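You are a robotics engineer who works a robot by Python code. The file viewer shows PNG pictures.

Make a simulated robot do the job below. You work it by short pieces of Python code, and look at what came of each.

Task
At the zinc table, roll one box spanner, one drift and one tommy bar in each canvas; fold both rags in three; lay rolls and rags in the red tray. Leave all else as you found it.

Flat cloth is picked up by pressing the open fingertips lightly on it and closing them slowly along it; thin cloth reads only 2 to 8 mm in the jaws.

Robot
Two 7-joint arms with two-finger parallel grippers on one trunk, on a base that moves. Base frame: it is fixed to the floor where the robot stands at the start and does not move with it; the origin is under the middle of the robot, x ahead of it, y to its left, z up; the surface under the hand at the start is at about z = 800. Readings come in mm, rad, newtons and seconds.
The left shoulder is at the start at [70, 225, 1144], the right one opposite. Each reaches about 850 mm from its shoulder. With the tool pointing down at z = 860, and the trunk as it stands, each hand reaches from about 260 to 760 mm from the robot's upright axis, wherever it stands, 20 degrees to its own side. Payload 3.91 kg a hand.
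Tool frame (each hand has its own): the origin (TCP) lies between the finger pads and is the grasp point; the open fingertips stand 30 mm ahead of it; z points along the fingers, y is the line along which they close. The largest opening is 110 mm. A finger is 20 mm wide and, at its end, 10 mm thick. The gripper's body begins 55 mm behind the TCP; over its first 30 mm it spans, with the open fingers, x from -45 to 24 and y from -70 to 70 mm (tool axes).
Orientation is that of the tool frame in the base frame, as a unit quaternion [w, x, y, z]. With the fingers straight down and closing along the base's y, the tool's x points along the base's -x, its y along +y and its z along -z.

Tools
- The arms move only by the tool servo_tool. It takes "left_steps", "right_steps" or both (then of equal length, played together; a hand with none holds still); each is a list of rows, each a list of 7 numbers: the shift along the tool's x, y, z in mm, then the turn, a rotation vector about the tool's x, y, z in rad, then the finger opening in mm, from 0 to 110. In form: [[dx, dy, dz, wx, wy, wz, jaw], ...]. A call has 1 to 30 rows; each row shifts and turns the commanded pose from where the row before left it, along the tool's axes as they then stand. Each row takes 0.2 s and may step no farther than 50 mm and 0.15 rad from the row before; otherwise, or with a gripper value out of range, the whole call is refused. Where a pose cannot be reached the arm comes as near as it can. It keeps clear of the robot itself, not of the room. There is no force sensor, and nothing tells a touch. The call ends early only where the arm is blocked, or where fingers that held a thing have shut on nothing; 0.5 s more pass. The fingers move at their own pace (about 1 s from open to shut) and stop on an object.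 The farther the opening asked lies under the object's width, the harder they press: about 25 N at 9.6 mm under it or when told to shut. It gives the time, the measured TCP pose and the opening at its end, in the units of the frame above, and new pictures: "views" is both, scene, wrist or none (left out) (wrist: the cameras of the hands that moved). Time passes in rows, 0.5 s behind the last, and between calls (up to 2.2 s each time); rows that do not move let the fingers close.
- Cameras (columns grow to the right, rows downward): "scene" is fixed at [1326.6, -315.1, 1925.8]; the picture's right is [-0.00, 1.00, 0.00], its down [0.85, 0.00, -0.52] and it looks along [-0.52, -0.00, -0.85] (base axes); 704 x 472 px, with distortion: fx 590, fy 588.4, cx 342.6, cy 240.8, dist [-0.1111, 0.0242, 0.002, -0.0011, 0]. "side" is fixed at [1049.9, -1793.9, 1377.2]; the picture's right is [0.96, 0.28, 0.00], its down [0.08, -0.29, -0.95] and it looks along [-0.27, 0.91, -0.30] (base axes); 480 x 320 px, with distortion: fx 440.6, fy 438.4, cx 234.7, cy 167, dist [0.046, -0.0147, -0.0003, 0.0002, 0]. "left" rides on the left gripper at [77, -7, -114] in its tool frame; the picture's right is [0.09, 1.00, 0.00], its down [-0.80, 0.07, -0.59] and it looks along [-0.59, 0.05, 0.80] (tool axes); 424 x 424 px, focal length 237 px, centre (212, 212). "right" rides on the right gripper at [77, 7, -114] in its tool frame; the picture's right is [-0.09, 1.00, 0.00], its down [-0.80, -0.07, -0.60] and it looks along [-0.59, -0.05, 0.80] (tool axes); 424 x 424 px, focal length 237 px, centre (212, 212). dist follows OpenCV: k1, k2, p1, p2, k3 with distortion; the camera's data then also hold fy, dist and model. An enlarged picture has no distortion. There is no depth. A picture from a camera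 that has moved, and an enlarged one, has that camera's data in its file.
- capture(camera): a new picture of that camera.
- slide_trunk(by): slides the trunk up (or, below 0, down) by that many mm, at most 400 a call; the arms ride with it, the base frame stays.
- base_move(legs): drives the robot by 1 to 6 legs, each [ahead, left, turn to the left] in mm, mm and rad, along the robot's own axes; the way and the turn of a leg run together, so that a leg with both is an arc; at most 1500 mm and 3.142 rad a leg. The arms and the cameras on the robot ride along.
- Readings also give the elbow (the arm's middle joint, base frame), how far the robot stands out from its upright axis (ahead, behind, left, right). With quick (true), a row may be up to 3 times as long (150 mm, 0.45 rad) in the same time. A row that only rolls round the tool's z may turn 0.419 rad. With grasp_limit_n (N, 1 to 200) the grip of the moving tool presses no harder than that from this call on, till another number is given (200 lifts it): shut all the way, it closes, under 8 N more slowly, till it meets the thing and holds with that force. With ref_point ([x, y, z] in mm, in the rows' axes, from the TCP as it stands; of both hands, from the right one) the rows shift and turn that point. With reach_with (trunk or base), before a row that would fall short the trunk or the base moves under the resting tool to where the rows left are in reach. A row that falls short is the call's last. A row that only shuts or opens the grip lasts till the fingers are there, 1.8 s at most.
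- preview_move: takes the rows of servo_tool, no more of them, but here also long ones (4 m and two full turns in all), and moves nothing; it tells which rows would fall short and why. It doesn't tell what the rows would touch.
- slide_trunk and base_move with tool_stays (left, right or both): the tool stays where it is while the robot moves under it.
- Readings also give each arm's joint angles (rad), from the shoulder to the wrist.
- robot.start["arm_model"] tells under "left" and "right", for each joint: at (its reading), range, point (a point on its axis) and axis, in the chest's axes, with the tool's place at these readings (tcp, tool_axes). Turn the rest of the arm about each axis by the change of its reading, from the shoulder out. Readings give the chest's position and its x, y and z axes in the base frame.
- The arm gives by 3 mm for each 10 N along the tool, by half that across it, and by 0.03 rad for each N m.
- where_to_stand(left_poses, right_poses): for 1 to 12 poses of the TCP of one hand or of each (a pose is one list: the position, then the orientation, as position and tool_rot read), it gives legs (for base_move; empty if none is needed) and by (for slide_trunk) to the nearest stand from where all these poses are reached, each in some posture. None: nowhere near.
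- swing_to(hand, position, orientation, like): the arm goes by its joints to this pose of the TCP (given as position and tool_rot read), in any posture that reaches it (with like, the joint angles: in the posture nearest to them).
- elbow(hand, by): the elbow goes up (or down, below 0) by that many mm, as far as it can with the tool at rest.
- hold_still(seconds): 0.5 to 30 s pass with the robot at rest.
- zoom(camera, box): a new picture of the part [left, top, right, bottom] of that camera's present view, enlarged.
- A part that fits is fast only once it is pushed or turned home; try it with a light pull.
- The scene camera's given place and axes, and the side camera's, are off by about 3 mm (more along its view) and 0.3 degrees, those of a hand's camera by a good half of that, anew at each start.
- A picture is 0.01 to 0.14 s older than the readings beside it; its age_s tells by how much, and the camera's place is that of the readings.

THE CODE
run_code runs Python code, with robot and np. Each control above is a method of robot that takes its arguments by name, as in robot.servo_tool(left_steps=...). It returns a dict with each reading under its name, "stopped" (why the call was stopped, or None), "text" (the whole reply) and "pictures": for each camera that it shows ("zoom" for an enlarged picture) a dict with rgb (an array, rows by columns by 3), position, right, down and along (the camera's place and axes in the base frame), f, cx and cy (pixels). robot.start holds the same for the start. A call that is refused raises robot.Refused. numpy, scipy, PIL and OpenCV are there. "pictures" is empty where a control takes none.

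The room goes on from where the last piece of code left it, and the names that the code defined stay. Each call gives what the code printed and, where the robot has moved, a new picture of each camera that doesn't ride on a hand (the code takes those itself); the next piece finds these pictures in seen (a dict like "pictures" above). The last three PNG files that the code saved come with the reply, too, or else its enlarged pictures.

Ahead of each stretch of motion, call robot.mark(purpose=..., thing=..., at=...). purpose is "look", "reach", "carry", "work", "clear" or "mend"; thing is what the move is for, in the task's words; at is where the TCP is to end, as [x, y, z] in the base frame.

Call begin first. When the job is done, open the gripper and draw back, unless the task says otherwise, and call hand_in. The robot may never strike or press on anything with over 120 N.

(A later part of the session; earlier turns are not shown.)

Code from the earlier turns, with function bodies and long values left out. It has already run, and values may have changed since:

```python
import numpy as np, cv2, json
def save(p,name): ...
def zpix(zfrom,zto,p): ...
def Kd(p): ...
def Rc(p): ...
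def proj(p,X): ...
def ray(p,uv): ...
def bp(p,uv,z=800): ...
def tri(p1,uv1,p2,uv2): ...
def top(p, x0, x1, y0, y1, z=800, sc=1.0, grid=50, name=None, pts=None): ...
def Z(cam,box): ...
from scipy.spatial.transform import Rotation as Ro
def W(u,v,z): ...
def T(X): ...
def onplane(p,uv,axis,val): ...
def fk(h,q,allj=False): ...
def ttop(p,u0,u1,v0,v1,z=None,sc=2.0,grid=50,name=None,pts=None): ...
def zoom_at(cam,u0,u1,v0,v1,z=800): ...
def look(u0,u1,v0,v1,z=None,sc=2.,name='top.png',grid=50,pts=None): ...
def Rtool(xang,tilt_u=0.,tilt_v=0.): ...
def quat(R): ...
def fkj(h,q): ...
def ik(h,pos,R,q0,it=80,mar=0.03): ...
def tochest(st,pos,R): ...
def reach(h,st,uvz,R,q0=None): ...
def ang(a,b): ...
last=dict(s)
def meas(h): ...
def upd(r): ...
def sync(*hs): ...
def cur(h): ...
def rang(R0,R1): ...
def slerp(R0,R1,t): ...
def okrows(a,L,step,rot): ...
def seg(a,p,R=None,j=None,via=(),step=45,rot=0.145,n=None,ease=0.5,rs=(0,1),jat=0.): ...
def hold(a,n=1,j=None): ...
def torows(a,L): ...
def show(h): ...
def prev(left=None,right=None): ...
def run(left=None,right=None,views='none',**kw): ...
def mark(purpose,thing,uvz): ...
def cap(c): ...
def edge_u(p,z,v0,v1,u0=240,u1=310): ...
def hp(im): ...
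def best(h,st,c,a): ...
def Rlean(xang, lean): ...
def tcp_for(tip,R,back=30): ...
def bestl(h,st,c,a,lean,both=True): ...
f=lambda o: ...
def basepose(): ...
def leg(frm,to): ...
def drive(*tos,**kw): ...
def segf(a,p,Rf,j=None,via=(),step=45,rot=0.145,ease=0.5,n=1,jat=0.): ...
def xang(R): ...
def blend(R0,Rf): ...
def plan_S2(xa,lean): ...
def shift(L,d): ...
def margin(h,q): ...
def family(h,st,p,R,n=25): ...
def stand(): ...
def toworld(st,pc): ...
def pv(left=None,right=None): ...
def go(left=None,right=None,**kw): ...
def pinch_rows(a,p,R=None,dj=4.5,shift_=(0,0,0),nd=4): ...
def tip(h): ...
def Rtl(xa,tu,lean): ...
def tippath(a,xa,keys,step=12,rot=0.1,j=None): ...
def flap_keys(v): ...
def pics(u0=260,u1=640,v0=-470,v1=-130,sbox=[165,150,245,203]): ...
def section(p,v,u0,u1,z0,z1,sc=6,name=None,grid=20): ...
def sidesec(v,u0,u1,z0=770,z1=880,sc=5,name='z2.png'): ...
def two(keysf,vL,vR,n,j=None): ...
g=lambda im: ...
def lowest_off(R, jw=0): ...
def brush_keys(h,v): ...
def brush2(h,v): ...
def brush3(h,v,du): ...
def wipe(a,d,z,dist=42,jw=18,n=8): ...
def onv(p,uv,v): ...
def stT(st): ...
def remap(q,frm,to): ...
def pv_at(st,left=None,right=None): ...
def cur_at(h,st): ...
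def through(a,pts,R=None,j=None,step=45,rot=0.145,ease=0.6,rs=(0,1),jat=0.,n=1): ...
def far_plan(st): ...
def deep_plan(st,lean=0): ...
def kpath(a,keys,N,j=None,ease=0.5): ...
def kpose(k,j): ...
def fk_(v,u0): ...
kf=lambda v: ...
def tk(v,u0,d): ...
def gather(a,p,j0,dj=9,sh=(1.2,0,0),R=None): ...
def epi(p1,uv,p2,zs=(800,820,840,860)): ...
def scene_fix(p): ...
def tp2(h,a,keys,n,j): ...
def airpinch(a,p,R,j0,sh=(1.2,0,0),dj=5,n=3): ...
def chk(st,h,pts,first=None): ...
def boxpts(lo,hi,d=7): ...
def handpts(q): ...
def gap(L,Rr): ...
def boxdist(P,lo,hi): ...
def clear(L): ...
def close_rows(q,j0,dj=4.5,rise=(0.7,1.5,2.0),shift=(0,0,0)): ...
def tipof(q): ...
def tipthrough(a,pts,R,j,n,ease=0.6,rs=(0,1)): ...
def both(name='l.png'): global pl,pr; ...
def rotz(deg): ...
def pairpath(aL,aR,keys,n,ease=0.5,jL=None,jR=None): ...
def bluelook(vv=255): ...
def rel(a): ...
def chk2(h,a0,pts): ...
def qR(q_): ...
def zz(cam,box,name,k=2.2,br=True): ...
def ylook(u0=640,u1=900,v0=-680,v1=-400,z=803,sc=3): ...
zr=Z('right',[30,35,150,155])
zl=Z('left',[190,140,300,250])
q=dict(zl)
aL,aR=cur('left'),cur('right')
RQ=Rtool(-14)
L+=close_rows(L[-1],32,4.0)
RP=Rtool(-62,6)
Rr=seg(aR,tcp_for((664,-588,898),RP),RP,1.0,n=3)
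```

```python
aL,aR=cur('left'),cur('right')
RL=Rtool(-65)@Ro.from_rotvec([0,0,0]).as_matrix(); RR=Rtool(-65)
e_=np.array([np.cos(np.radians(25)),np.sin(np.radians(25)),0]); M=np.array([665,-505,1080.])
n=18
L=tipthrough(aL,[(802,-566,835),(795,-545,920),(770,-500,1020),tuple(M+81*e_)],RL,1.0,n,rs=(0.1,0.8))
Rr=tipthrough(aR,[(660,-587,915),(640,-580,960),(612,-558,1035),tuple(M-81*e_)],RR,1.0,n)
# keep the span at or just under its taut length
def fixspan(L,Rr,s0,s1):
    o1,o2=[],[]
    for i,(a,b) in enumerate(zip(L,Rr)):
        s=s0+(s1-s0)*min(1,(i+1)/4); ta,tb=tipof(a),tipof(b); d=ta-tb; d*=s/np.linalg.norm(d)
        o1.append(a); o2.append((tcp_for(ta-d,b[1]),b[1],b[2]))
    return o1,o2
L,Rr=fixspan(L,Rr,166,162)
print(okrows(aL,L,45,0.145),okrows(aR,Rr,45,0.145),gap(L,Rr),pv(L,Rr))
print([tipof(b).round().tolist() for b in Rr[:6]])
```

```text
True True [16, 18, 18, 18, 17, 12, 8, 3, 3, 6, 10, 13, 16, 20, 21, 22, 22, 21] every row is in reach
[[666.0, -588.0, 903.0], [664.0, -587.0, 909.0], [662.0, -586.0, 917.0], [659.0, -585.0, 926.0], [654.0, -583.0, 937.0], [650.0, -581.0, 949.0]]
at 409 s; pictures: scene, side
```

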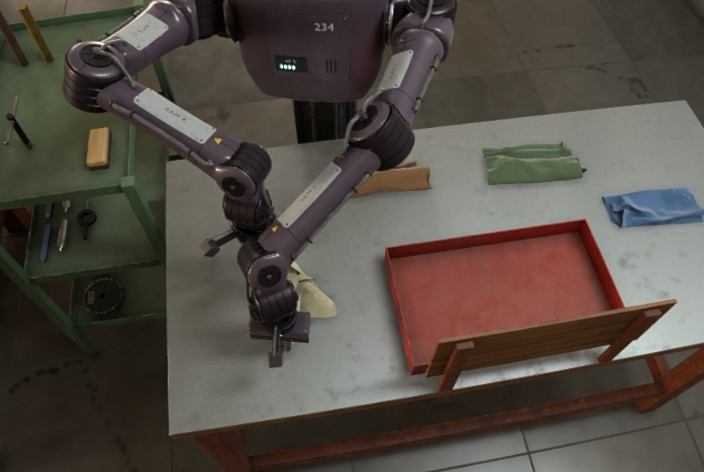

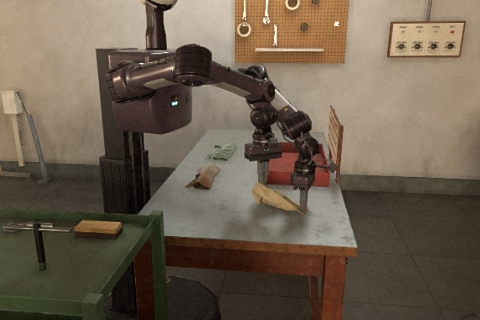

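```python
RL=rotz(-65)@Rtool(0,0,-6); RR=rotz(-65)@Rtool(0,0,8)
L=tipthrough(aL,[(802,-566,835),(795,-545,920),(770,-500,1020),tuple(M+81*e_)],RL,1.0,n,rs=(0.15,0.85))
Rr=tipthrough(aR,[(660,-587,915),(640,-580,960),(612,-558,1035),tuple(M-81*e_)],RR,1.0,n,rs=(0,0.35))
L,Rr=fixspan(L,Rr,166,162)
print(okrows(aL,L,45,0.145),okrows(aR,Rr,45,0.145),gap(L,Rr))
assert min(gap(L,Rr))>14
mark('work','yellow rag',L[-1][0])
go(L,Rr)
both()
sidesec(-510,520,860,790,1120,2.6)
```

```text
True True [17, 21, 24, 25, 28, 23, 18, 17, 21, 24, 28, 32, 35, 39, 43, 44, 43, 43]
left uvz [ 740.  -470.6 1110.4] err [-1.3 -1.2  0.6] rerr 0.003 w 2.5 q [ 2.31  0.25 -2.15  1.5  -1.23  0.83 -1.27]
right uvz [ 587.4 -543.  1110.5] err [-0.4 -2.   0.8] rerr 0.004 w 1.7 q [ 2.35  0.48 -1.82  2.13 -1.21  0.53  1.01]
at 414 s; pictures: scene, side, l.png, z2.png
```

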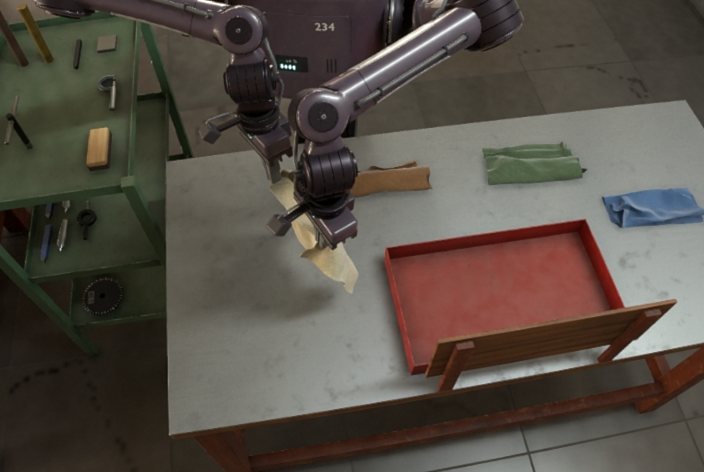

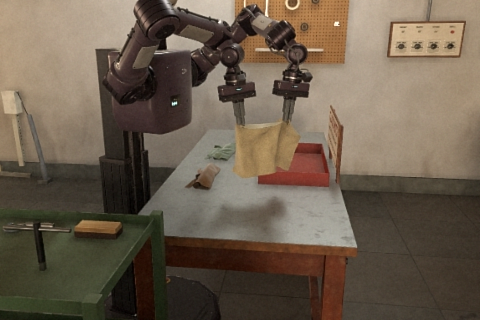

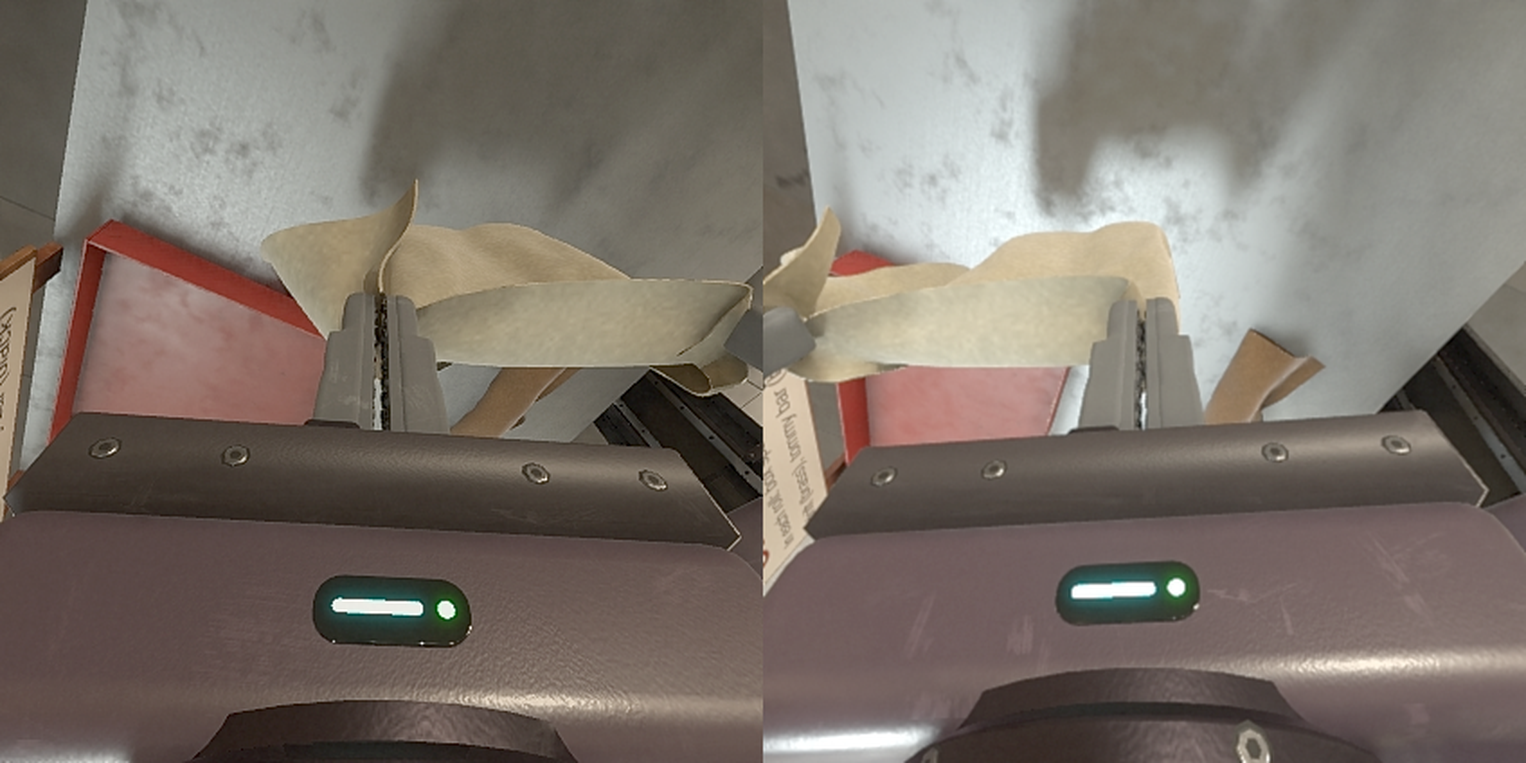

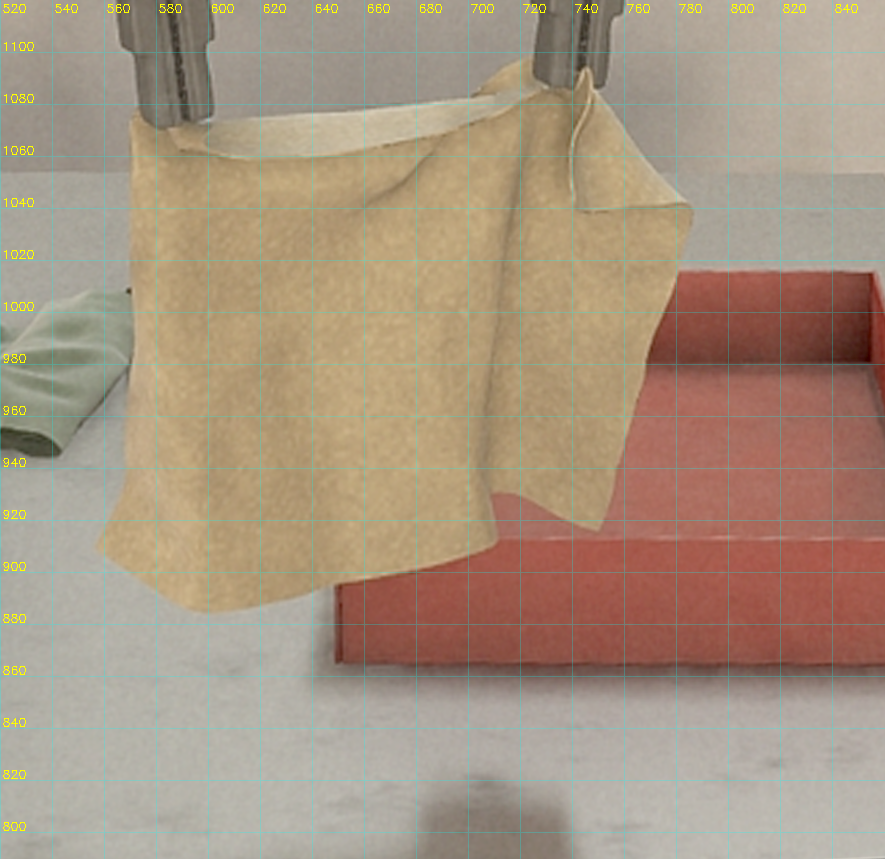

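```python
z_=zz('left',[340,140,424,240],'z1.png',2)
z_=zz('scene',[255,150,375,300],'z2.png',1.6,False)
z_=zz('right',[180,110,260,240],'z3.png',2)
```

```text
at 417 s; pictures: z1.png, z2.png, z3.png
```

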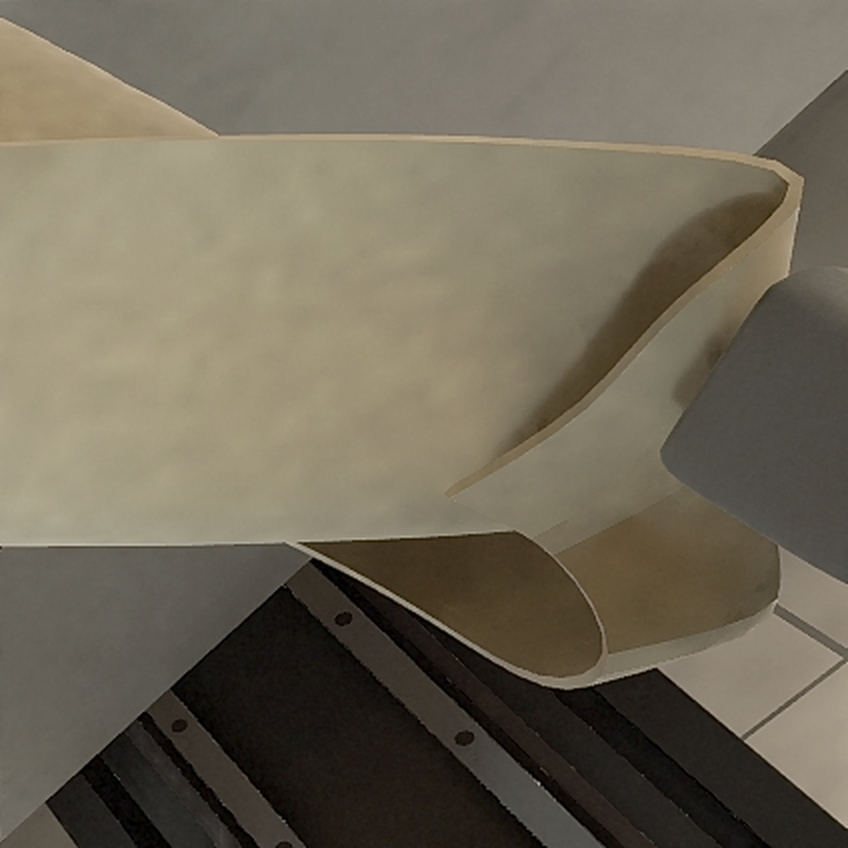

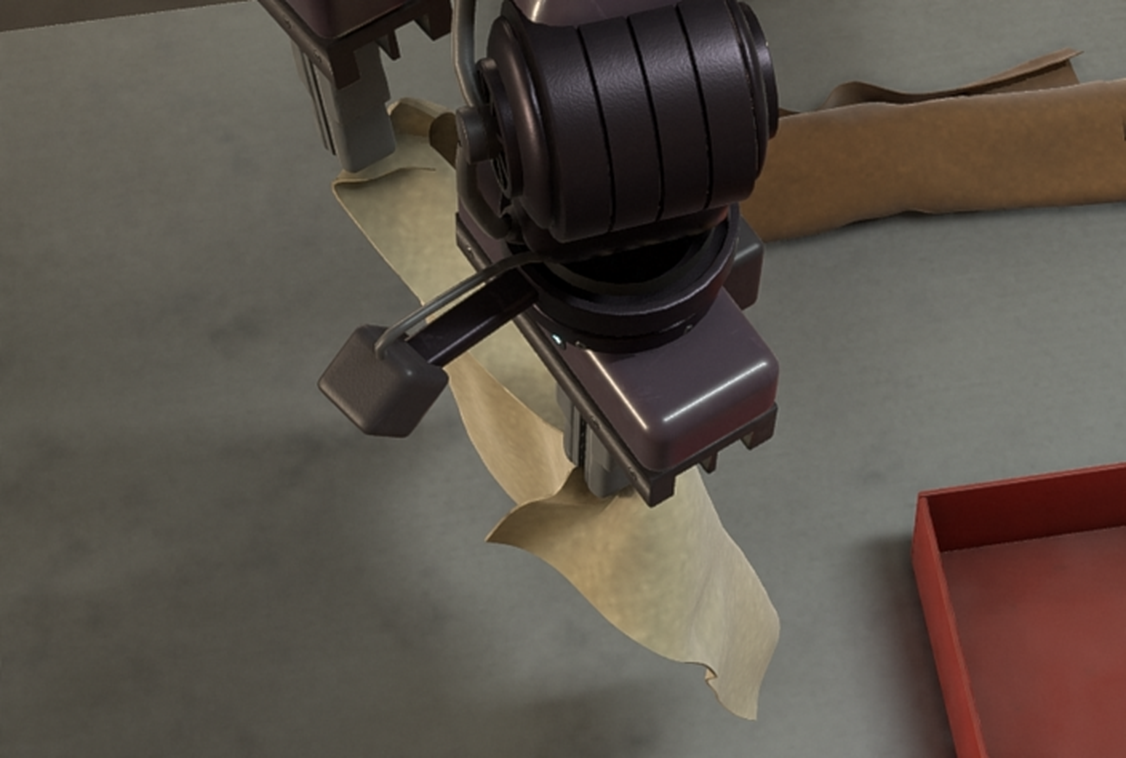

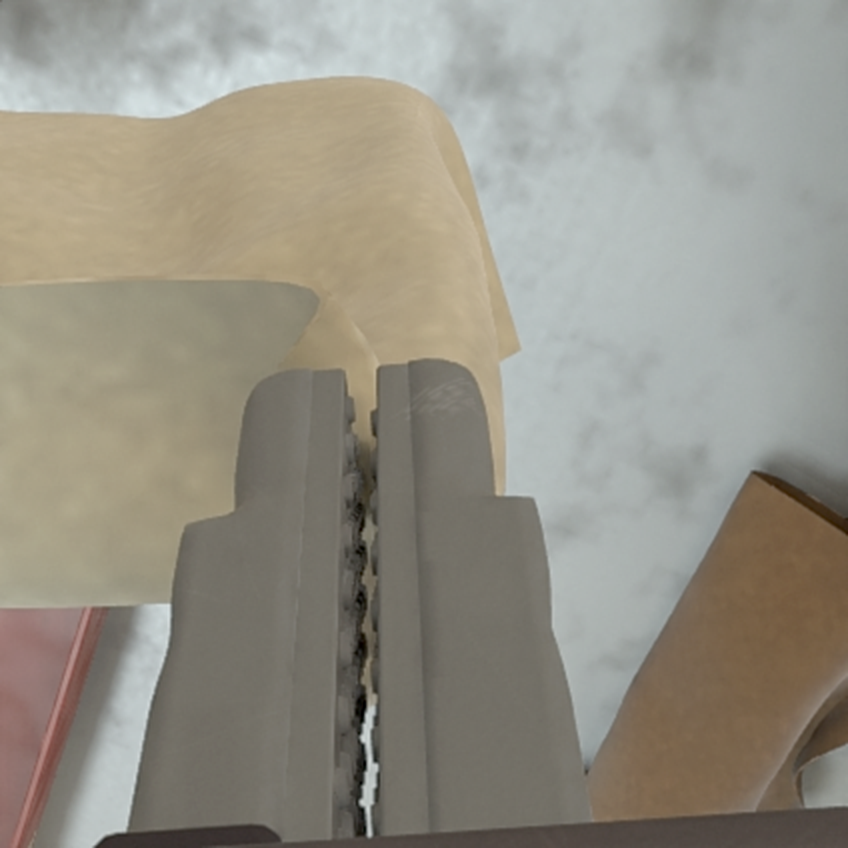

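```python
aL,aR=cur('left'),cur('right')
L,Rr=pairpath(aL,aR,[(630,-478,1030,0,162),(618,-480,990,0,162),(640,-530,925,0,162),(668,-592,860,0,162),(695,-652,815,0,162)],20)
print(okrows(aL,L,45,0.145),okrows(aR,Rr,45,0.145),min(gap(L,Rr)))
mark('work','yellow rag',L[-1][0])
go(L,Rr)
both()
ysc=ylook(460,860,-760,-380,803,2.2)
sidesec(-600,460,860,780,920,3)
```

```text
True True 43
left uvz [ 771.5 -616.9  844.5] err [ 0.2 -0.5 -0.3] rerr 0.005 w 2.5 q [ 1.56 -0.35 -2.35  0.6  -1.02  0.71 -1.32]
right uvz [ 617.7 -689.2  844.8] err [-0.1 -1.2  0.1] rerr 0.004 w 1.7 q [ 1.75  0.76 -2.17  1.93 -0.95 -0.1   0.42]
at 422 s; pictures: scene, side, l.png, top.png, z2.png
```

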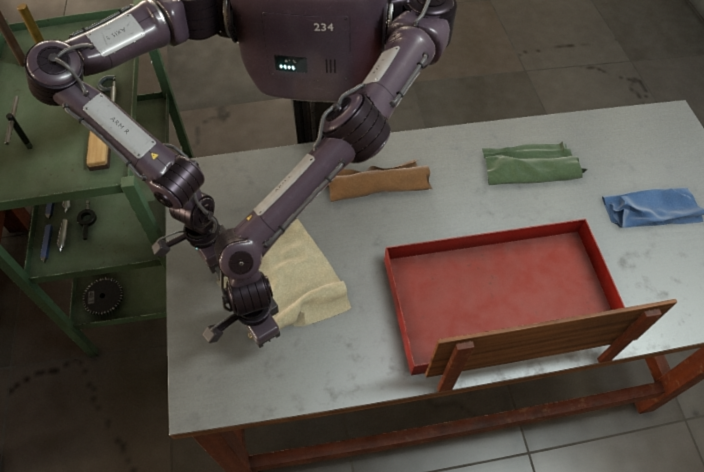

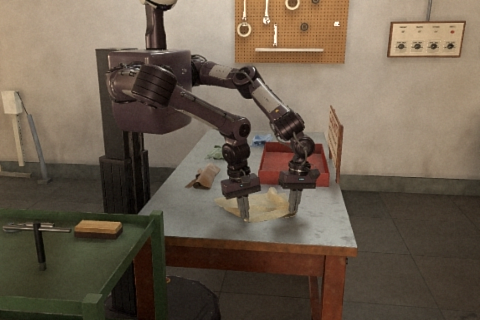

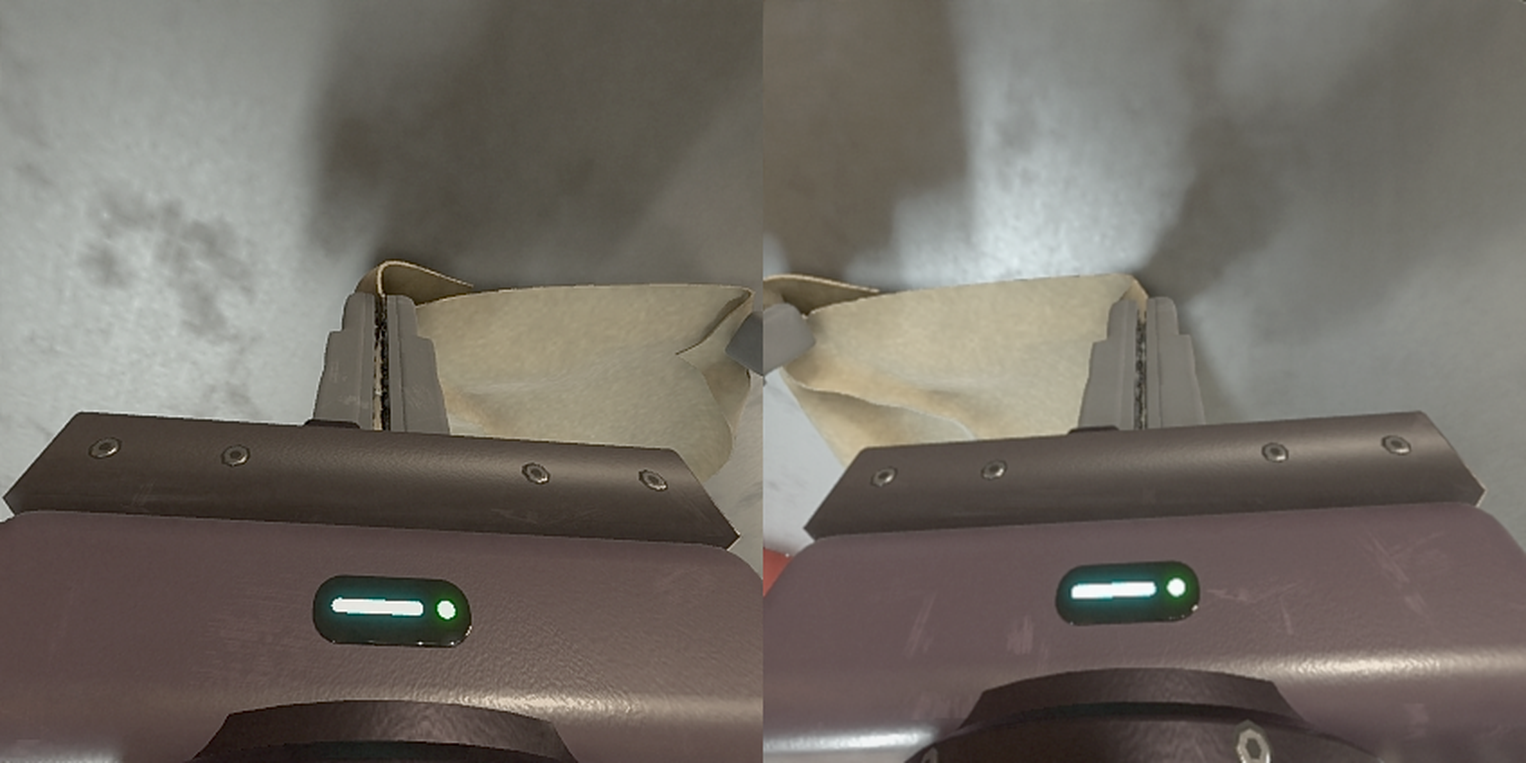

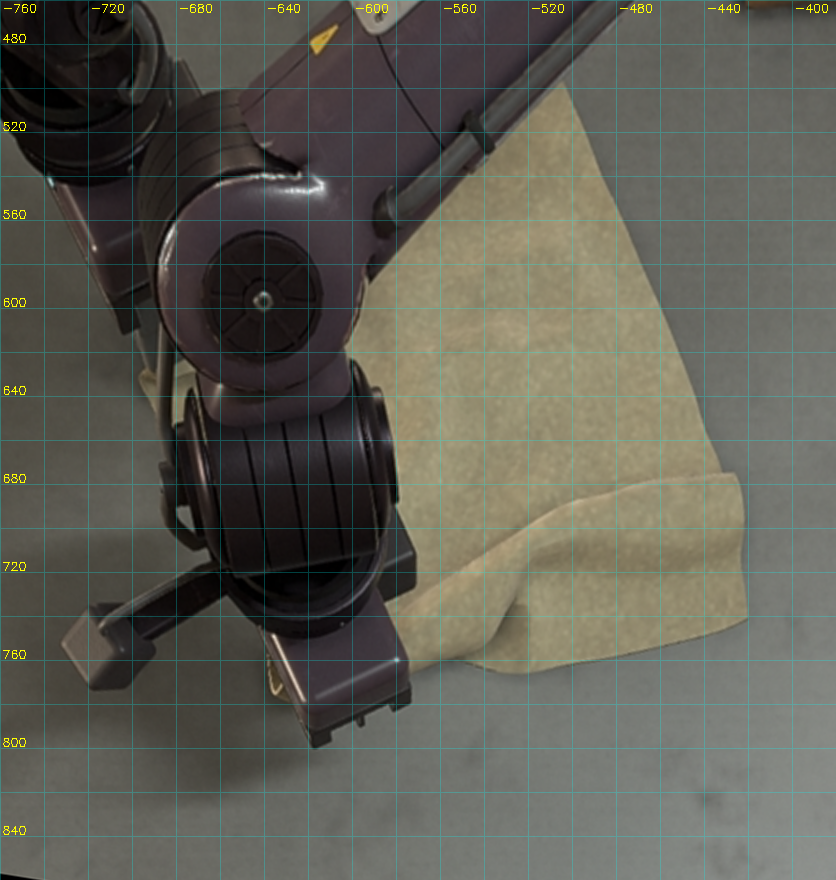

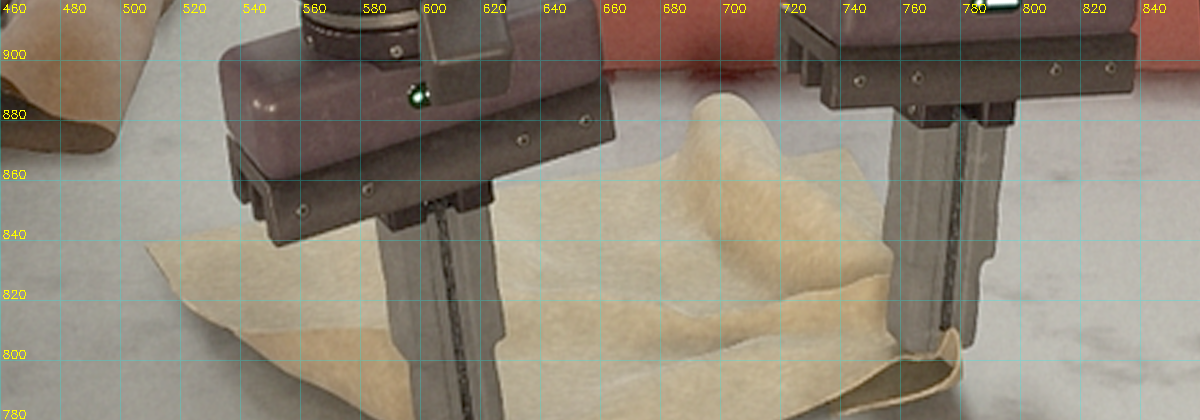

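```python
aL,aR=cur('left'),cur('right')
RD=Rtool(-66)
L=hold(aL,1,16)+hold(aL,1,28)
L+=tipthrough(L[-1],[(768,-612,850),(735,-545,895),(630,-485,895),(545,-495,870),(525,-503,848)],RD,28,14)
print(okrows(aL,L,45,0.145),gap(L,[aR]),pv(L))
if min(gap(L,[aR]))>15:
    mark('reach','yellow rag',L[-1][0])
    go(L)
    both()
    zl=Z('left',[110,60,310,260]); q=dict(zl); q['rgb']=g(zl['rgb']); ttop(q,470,590,-570,-450,802,6,10,'z1.png')
    ysc=ylook(460,860,-760,-380,803,2.2)
```

```text
True [43, 43, 44, 48, 52, 54, 53, 55, 71, 70, 59, 48, 52, 58, 59, 57] every row is in reach
left uvz [ 525.4 -504.5  877.3] err [ 0.4 -1.5 -0.7] rerr 0.003 w 28.5 q [ 1.75  0.09 -1.98  2.02 -1.14 -0.   -0.58]
at 427 s; pictures: scene, side, l.png, z1.png, top.png
```

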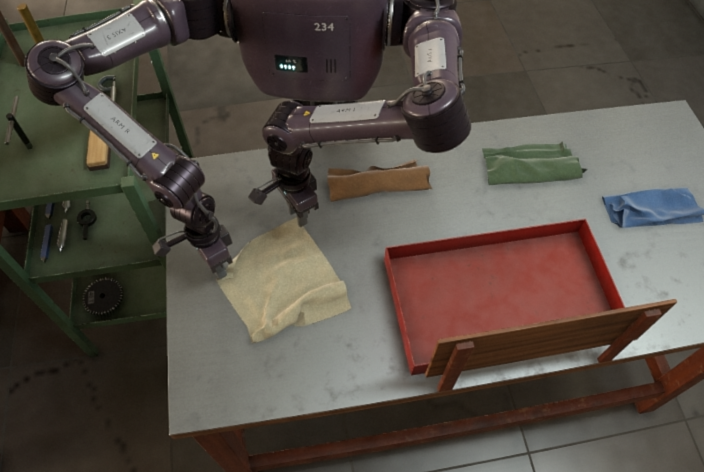

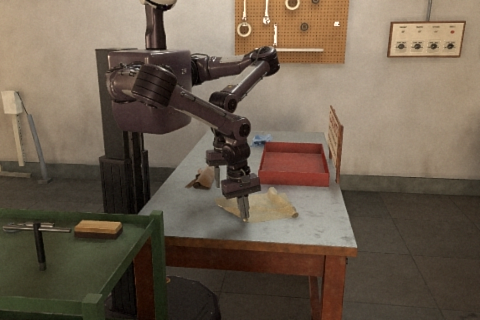

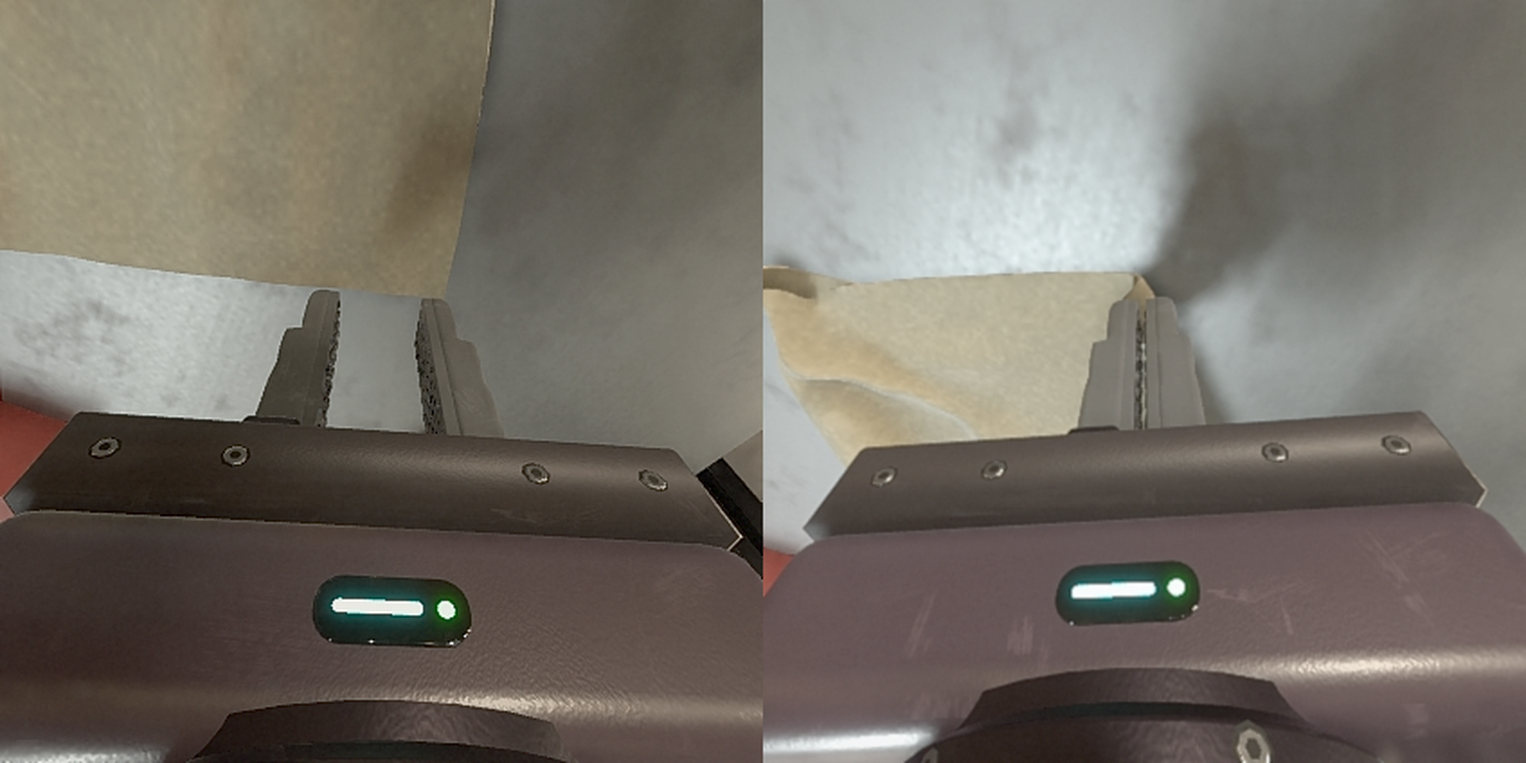

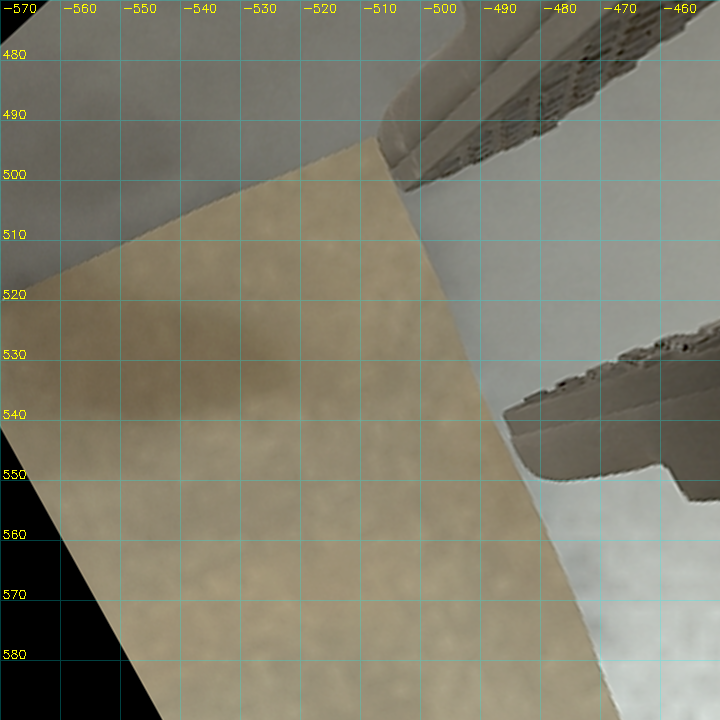

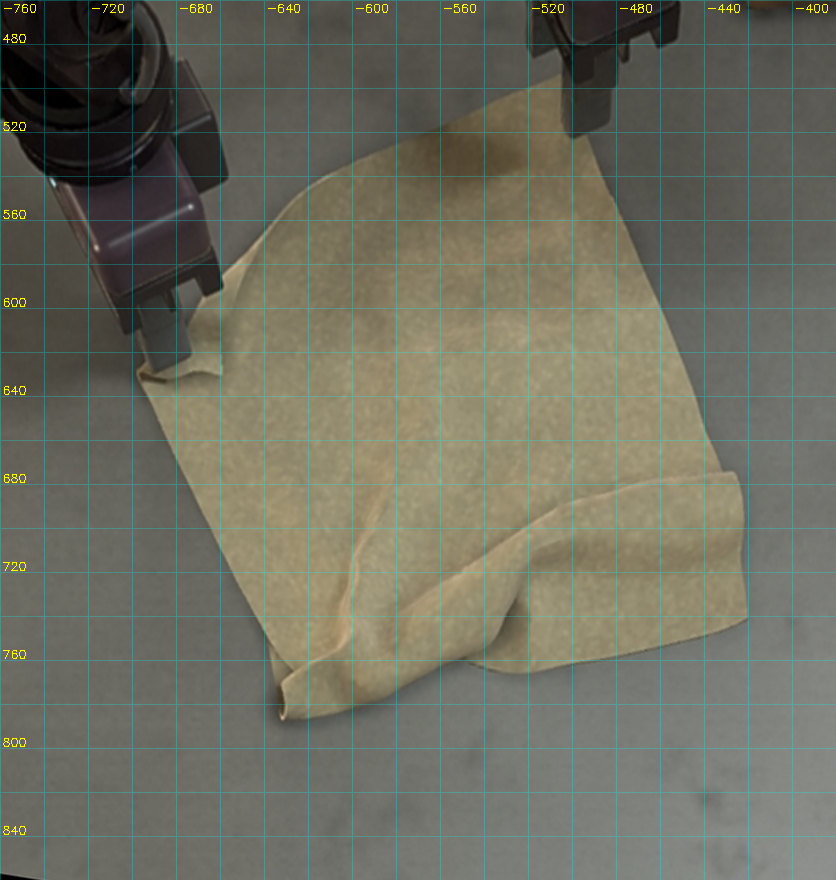

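```python
aL=cur('left'); RD=Rtool(-67)
L=seg(aL,(514.5,-509.5,841),RD,29,step=18,n=3)
L+=seg(L[-1],(514.5,-509.5,828.8),step=14,n=3,ease=0.9); L+=hold(L[-1],1)
L+=close_rows(L[-1],29,4.0)
mark('reach','yellow rag',L[-1][0])
go(L)
z_=zz('left',[140,110,290,260],'z1.png',2)
aL,aR=cur('left'),cur('right')
RL=Rtool(-90); RR=Rtool(-90)
L=tipthrough(aL,[(520,-507,840),(600,-484,960),(655,-472,1050),(660,-472,1085)],RL,1.0,17)
Rr=tipthrough(aR,[(616,-684,850),(636,-676,960),(658,-669,1050),(660,-669,1085)],RR,1.0,17)
print(okrows(aL,L,45,0.145),okrows(aR,Rr,45,0.145),[int(np.linalg.norm(tipof(a)-tipof(b))) for a,b in zip(L,Rr)],gap(L,Rr),pv(L,Rr))
```

```text
left uvz [ 514.5 -511.2  831.5] err [-0.  -1.7  0.7] rerr 0.002 w 0.0 q [ 1.65  0.03 -2.06  1.94 -1.09 -0.1  -0.61]
True True [205, 203, 201, 200, 198, 196, 195, 195, 195, 195, 195, 195, 196, 197, 197, 197, 197] [53, 51, 49, 48, 46, 46, 45, 45, 45, 45, 45, 46, 46, 47, 47, 47, 47] every row is in reach
at 432 s; pictures: scene, side, z1.png
```

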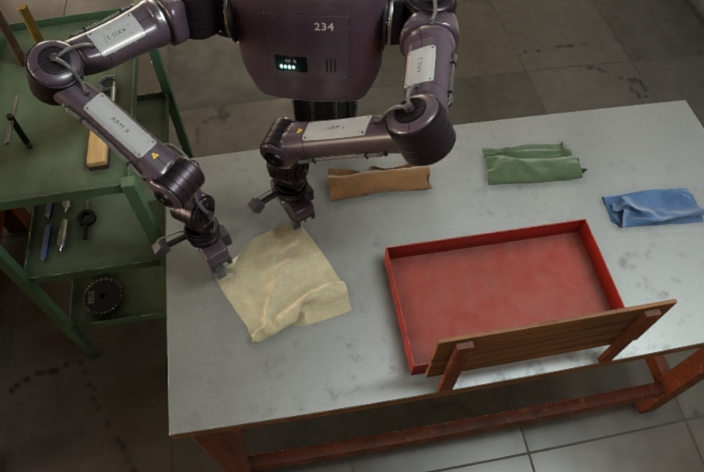

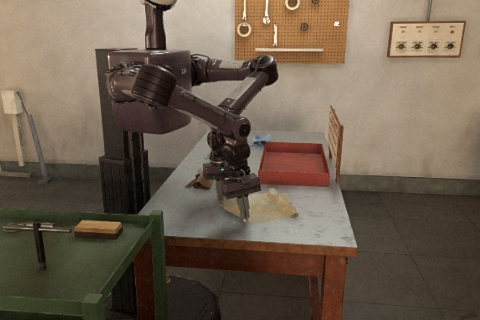

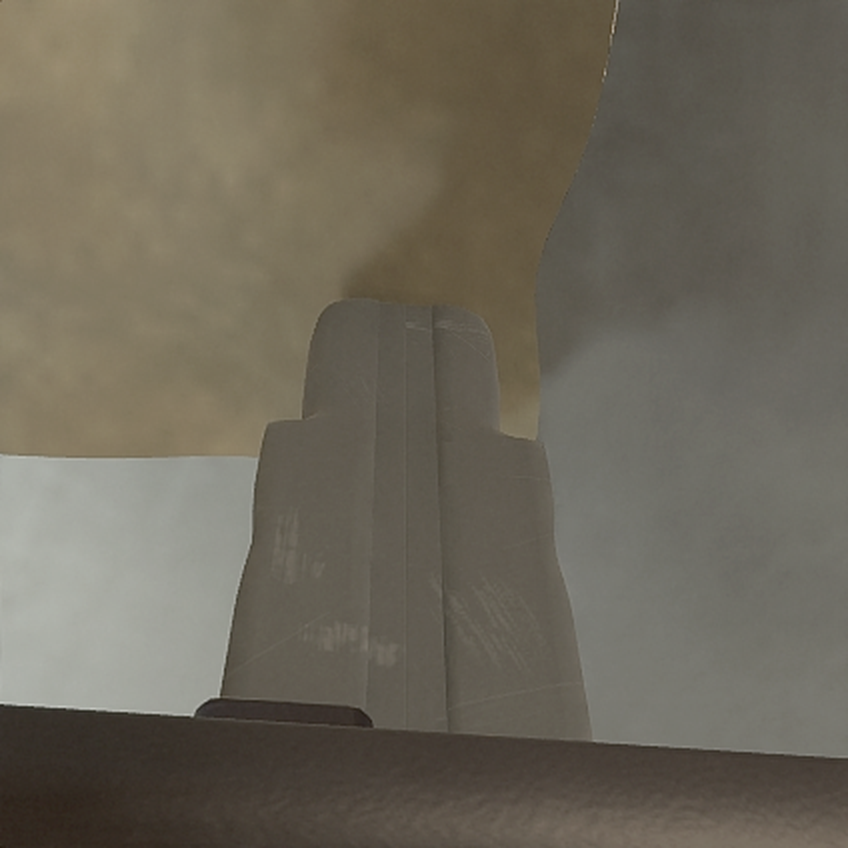

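```python
aL=cur('left')
L=[(np.array([515,-509.3,836.]),RD,1.0),(np.array([518,-508,840.]),RD,22),(np.array([521,-506.5,840.]),RD,38),(np.array([522,-506,838.]),RD,38)]
L+=seg(L[-1],(522,-506,828.2),step=14,n=3,ease=0.9); L+=hold(L[-1],1)
q_=L[-1]
L+=[(q_[0],q_[1],float(j)) for j in (34.5,31,27.5,24,20)]
mark('mend','yellow rag',q_[0])
go(L)
z_=zz('left',[140,110,290,260],'z1.png',2)
```

```text
left uvz [ 521.8 -507.8  831.4] err [-0.2 -1.8  3.2] rerr 0.004 w 20.5 q [ 1.67  0.04 -2.08  1.94 -1.07 -0.09 -0.63]
at 435 s; pictures: scene, side, z1.png
```

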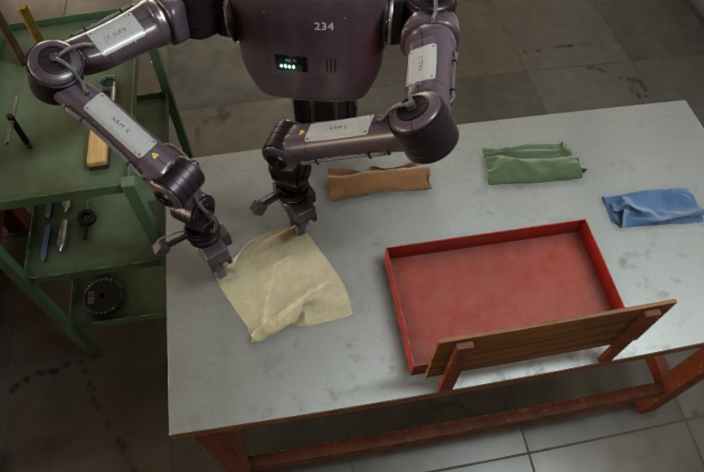

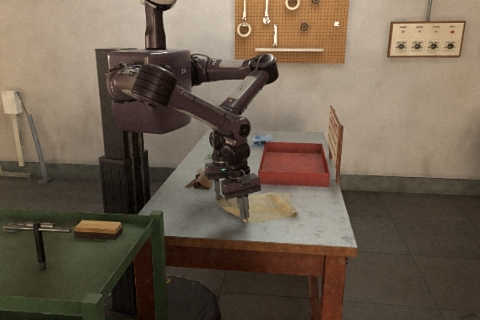

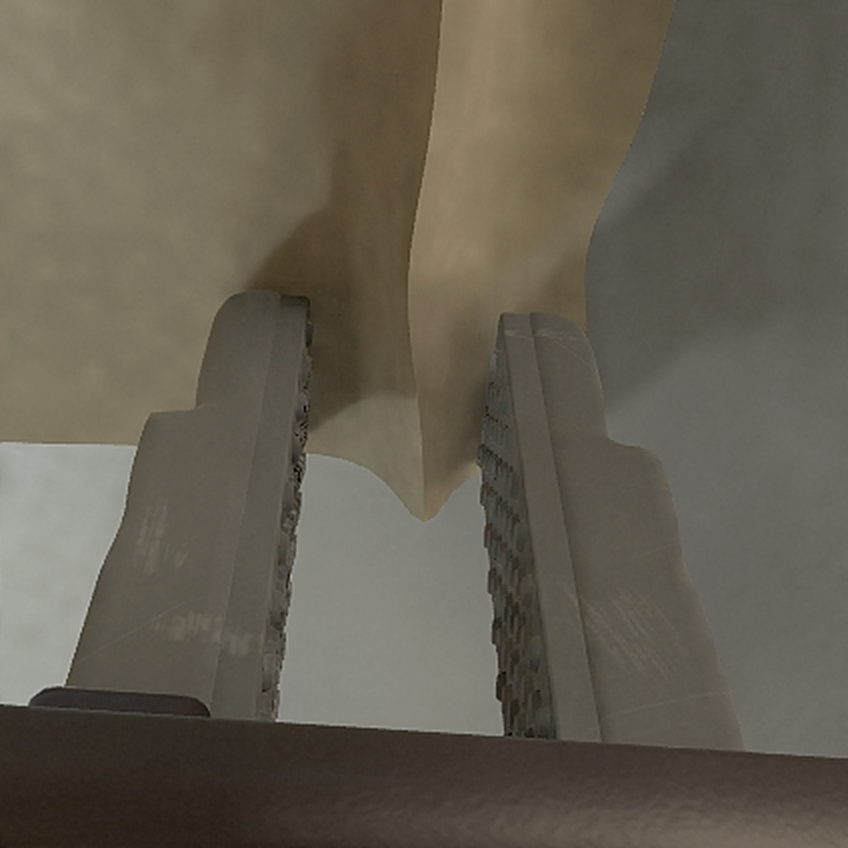

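```python
L=close_rows(cur('left'),20,3.6,rise=(1.0,2.0,2.6))
go(L)
z_=zz('left',[140,110,290,260],'z1.png',2)
assert last['left_width']>1.3
aL,aR=cur('left'),cur('right')
L=tipthrough(aL,[(526,-505,840),(602,-484,960),(655,-472,1050),(660,-472,1085)],RL,1.0,17)
Rr=tipthrough(aR,[(616,-684,850),(636,-676,960),(658,-669,1050),(660,-669,1085)],RR,1.0,17)
print(okrows(aL,L,45,0.145),okrows(aR,Rr,45,0.145),[int(np.linalg.norm(tipof(a)-tipof(b))) for a,b in zip(L,Rr)])
mark('work','yellow rag',L[-1][0])
go(L,Rr)
both()
sidesec(-640,540,800,780,1120,2.6)
z_=zz('scene',[170,130,370,310],'z1.png',1.5,False)
```

```text
left uvz [ 521.7 -507.9  831.5] err [-0.3 -1.9  0.7] rerr 0.007 w 2.5 q [ 1.66  0.04 -2.07  1.94 -1.07 -0.09 -0.62]
True True [204, 202, 200, 198, 197, 195, 195, 194, 194, 194, 195, 195, 196, 197, 197, 197, 197]
left uvz [ 658.9 -473.  1114.7] err [-1.1 -1.  -0.3] rerr 0.007 w 2.5 q [ 2.4   0.32 -2.    1.84 -1.22  0.71 -1.4 ]
right uvz [ 659.7 -671.3 1116.1] err [-0.3 -2.3  1.1] rerr 0.009 w 1.7 q [ 2.43  0.48 -2.19  1.76 -1.27  0.7   0.9 ]
at 442 s; pictures: scene, side, l.png, z2.png, z1.png
```

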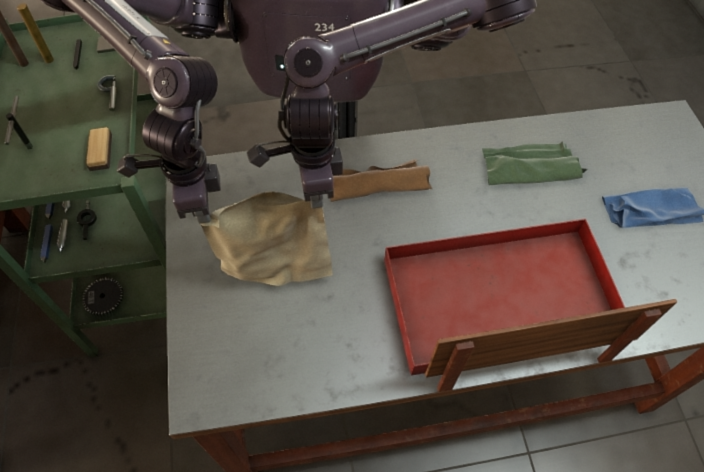

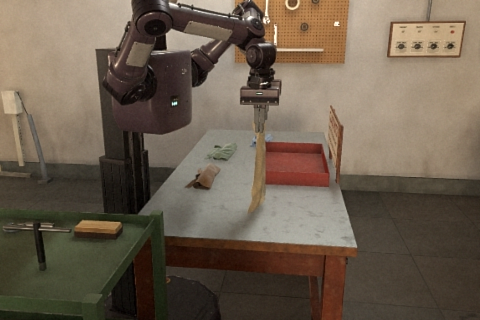

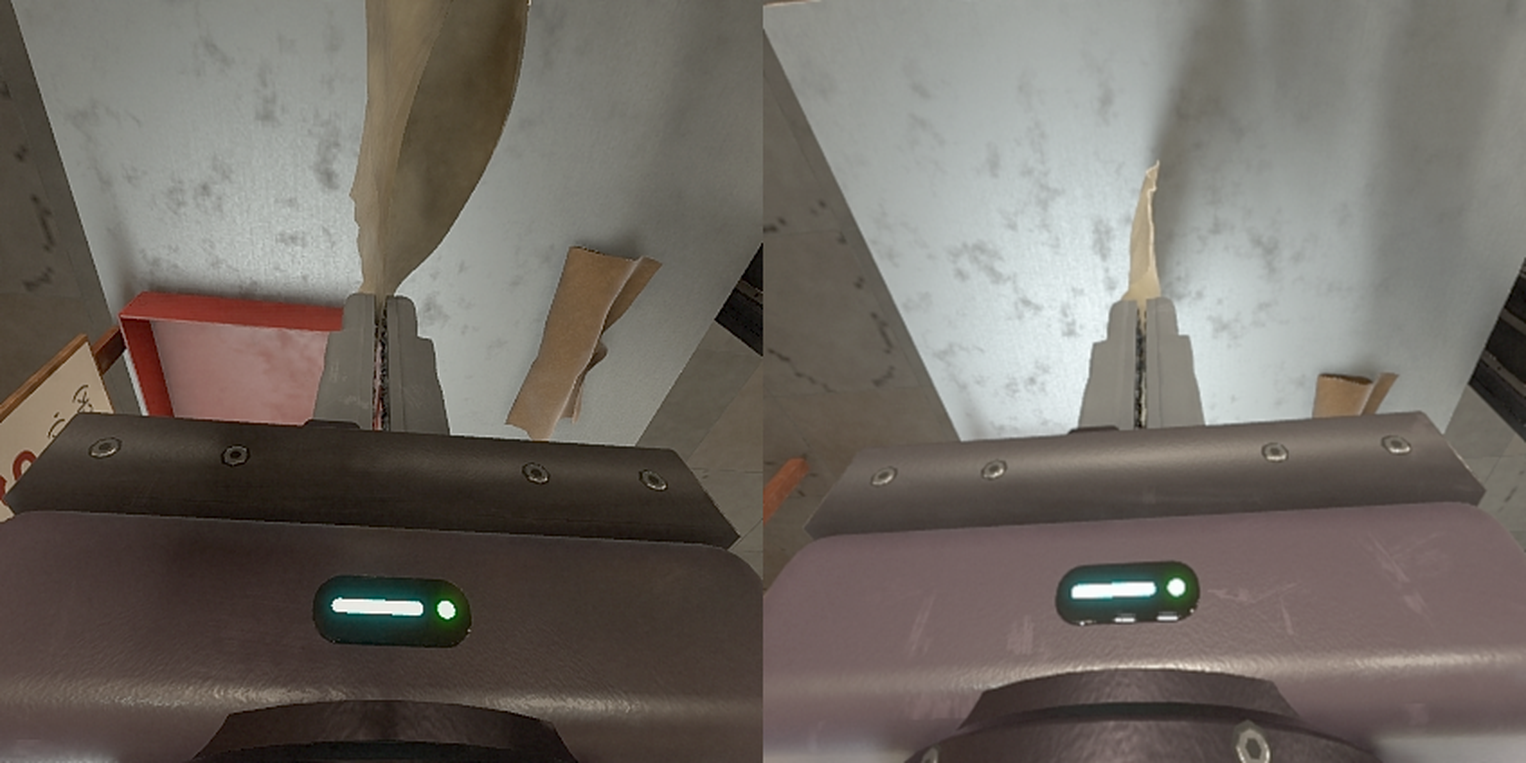

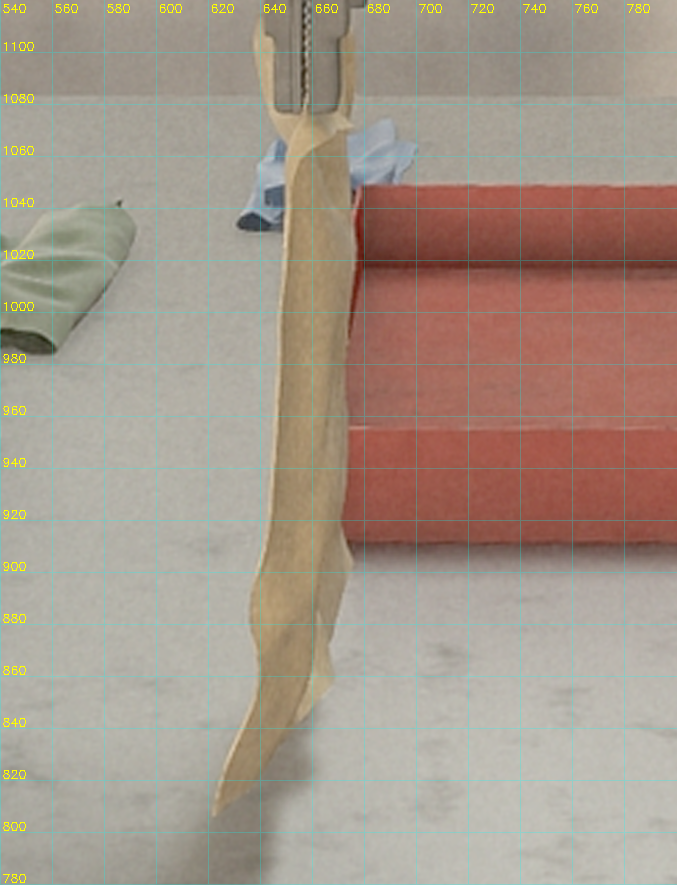

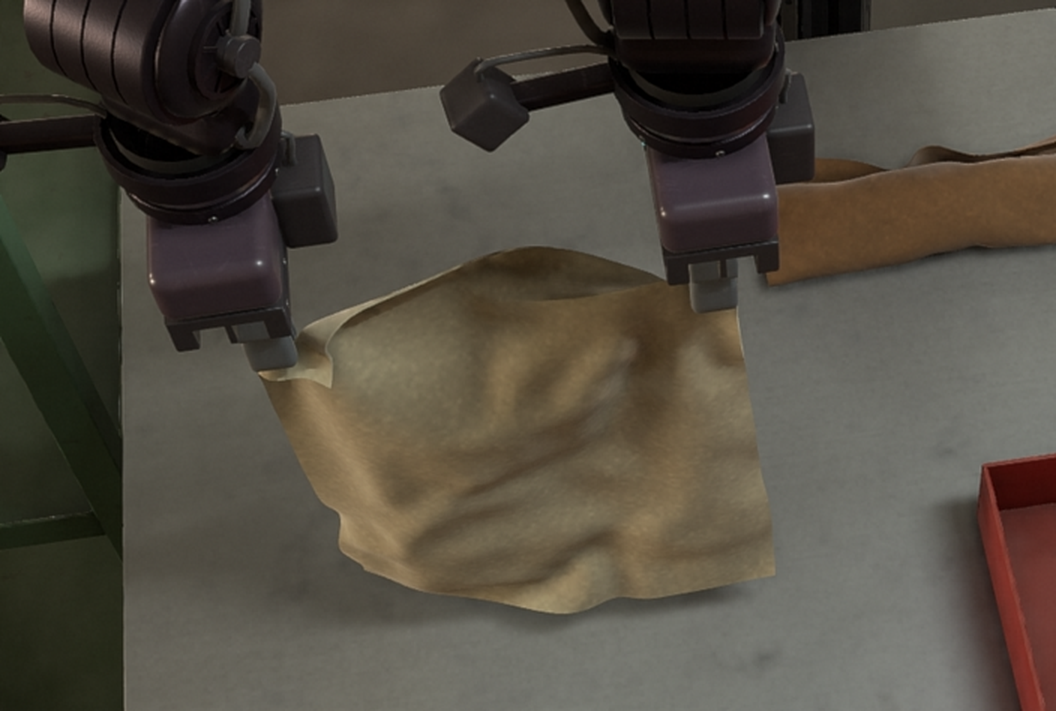

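```python
aL,aR=cur('left'),cur('right')
L,Rr=pairpath(aL,aR,[(655,-570,1056,0,198),(618,-570,1038,0,198),(568,-570,991,0,198),(520,-570,952,0,198)],15)
mark('work','yellow rag',L[-1][0])
go(L,Rr)
sidesec(-680,470,710,780,980,4)
ysc=ylook(470,730,-720,-420,803,3)
```

```text
left uvz [ 519.4 -472.6  981.8] err [-0.6 -1.6 -0.2] rerr 0.007 w 2.5 q [ 2.14  0.22 -1.92  2.26 -1.05  0.3  -0.86]
right uvz [ 519.5 -670.8  981.8] err [-0.5 -1.8 -0.2] rerr 0.009 w 1.7 q [ 2.26  0.83 -2.21  2.37 -1.18  0.25  1.18]
at 446 s; pictures: scene, side, z2.png, top.png
```

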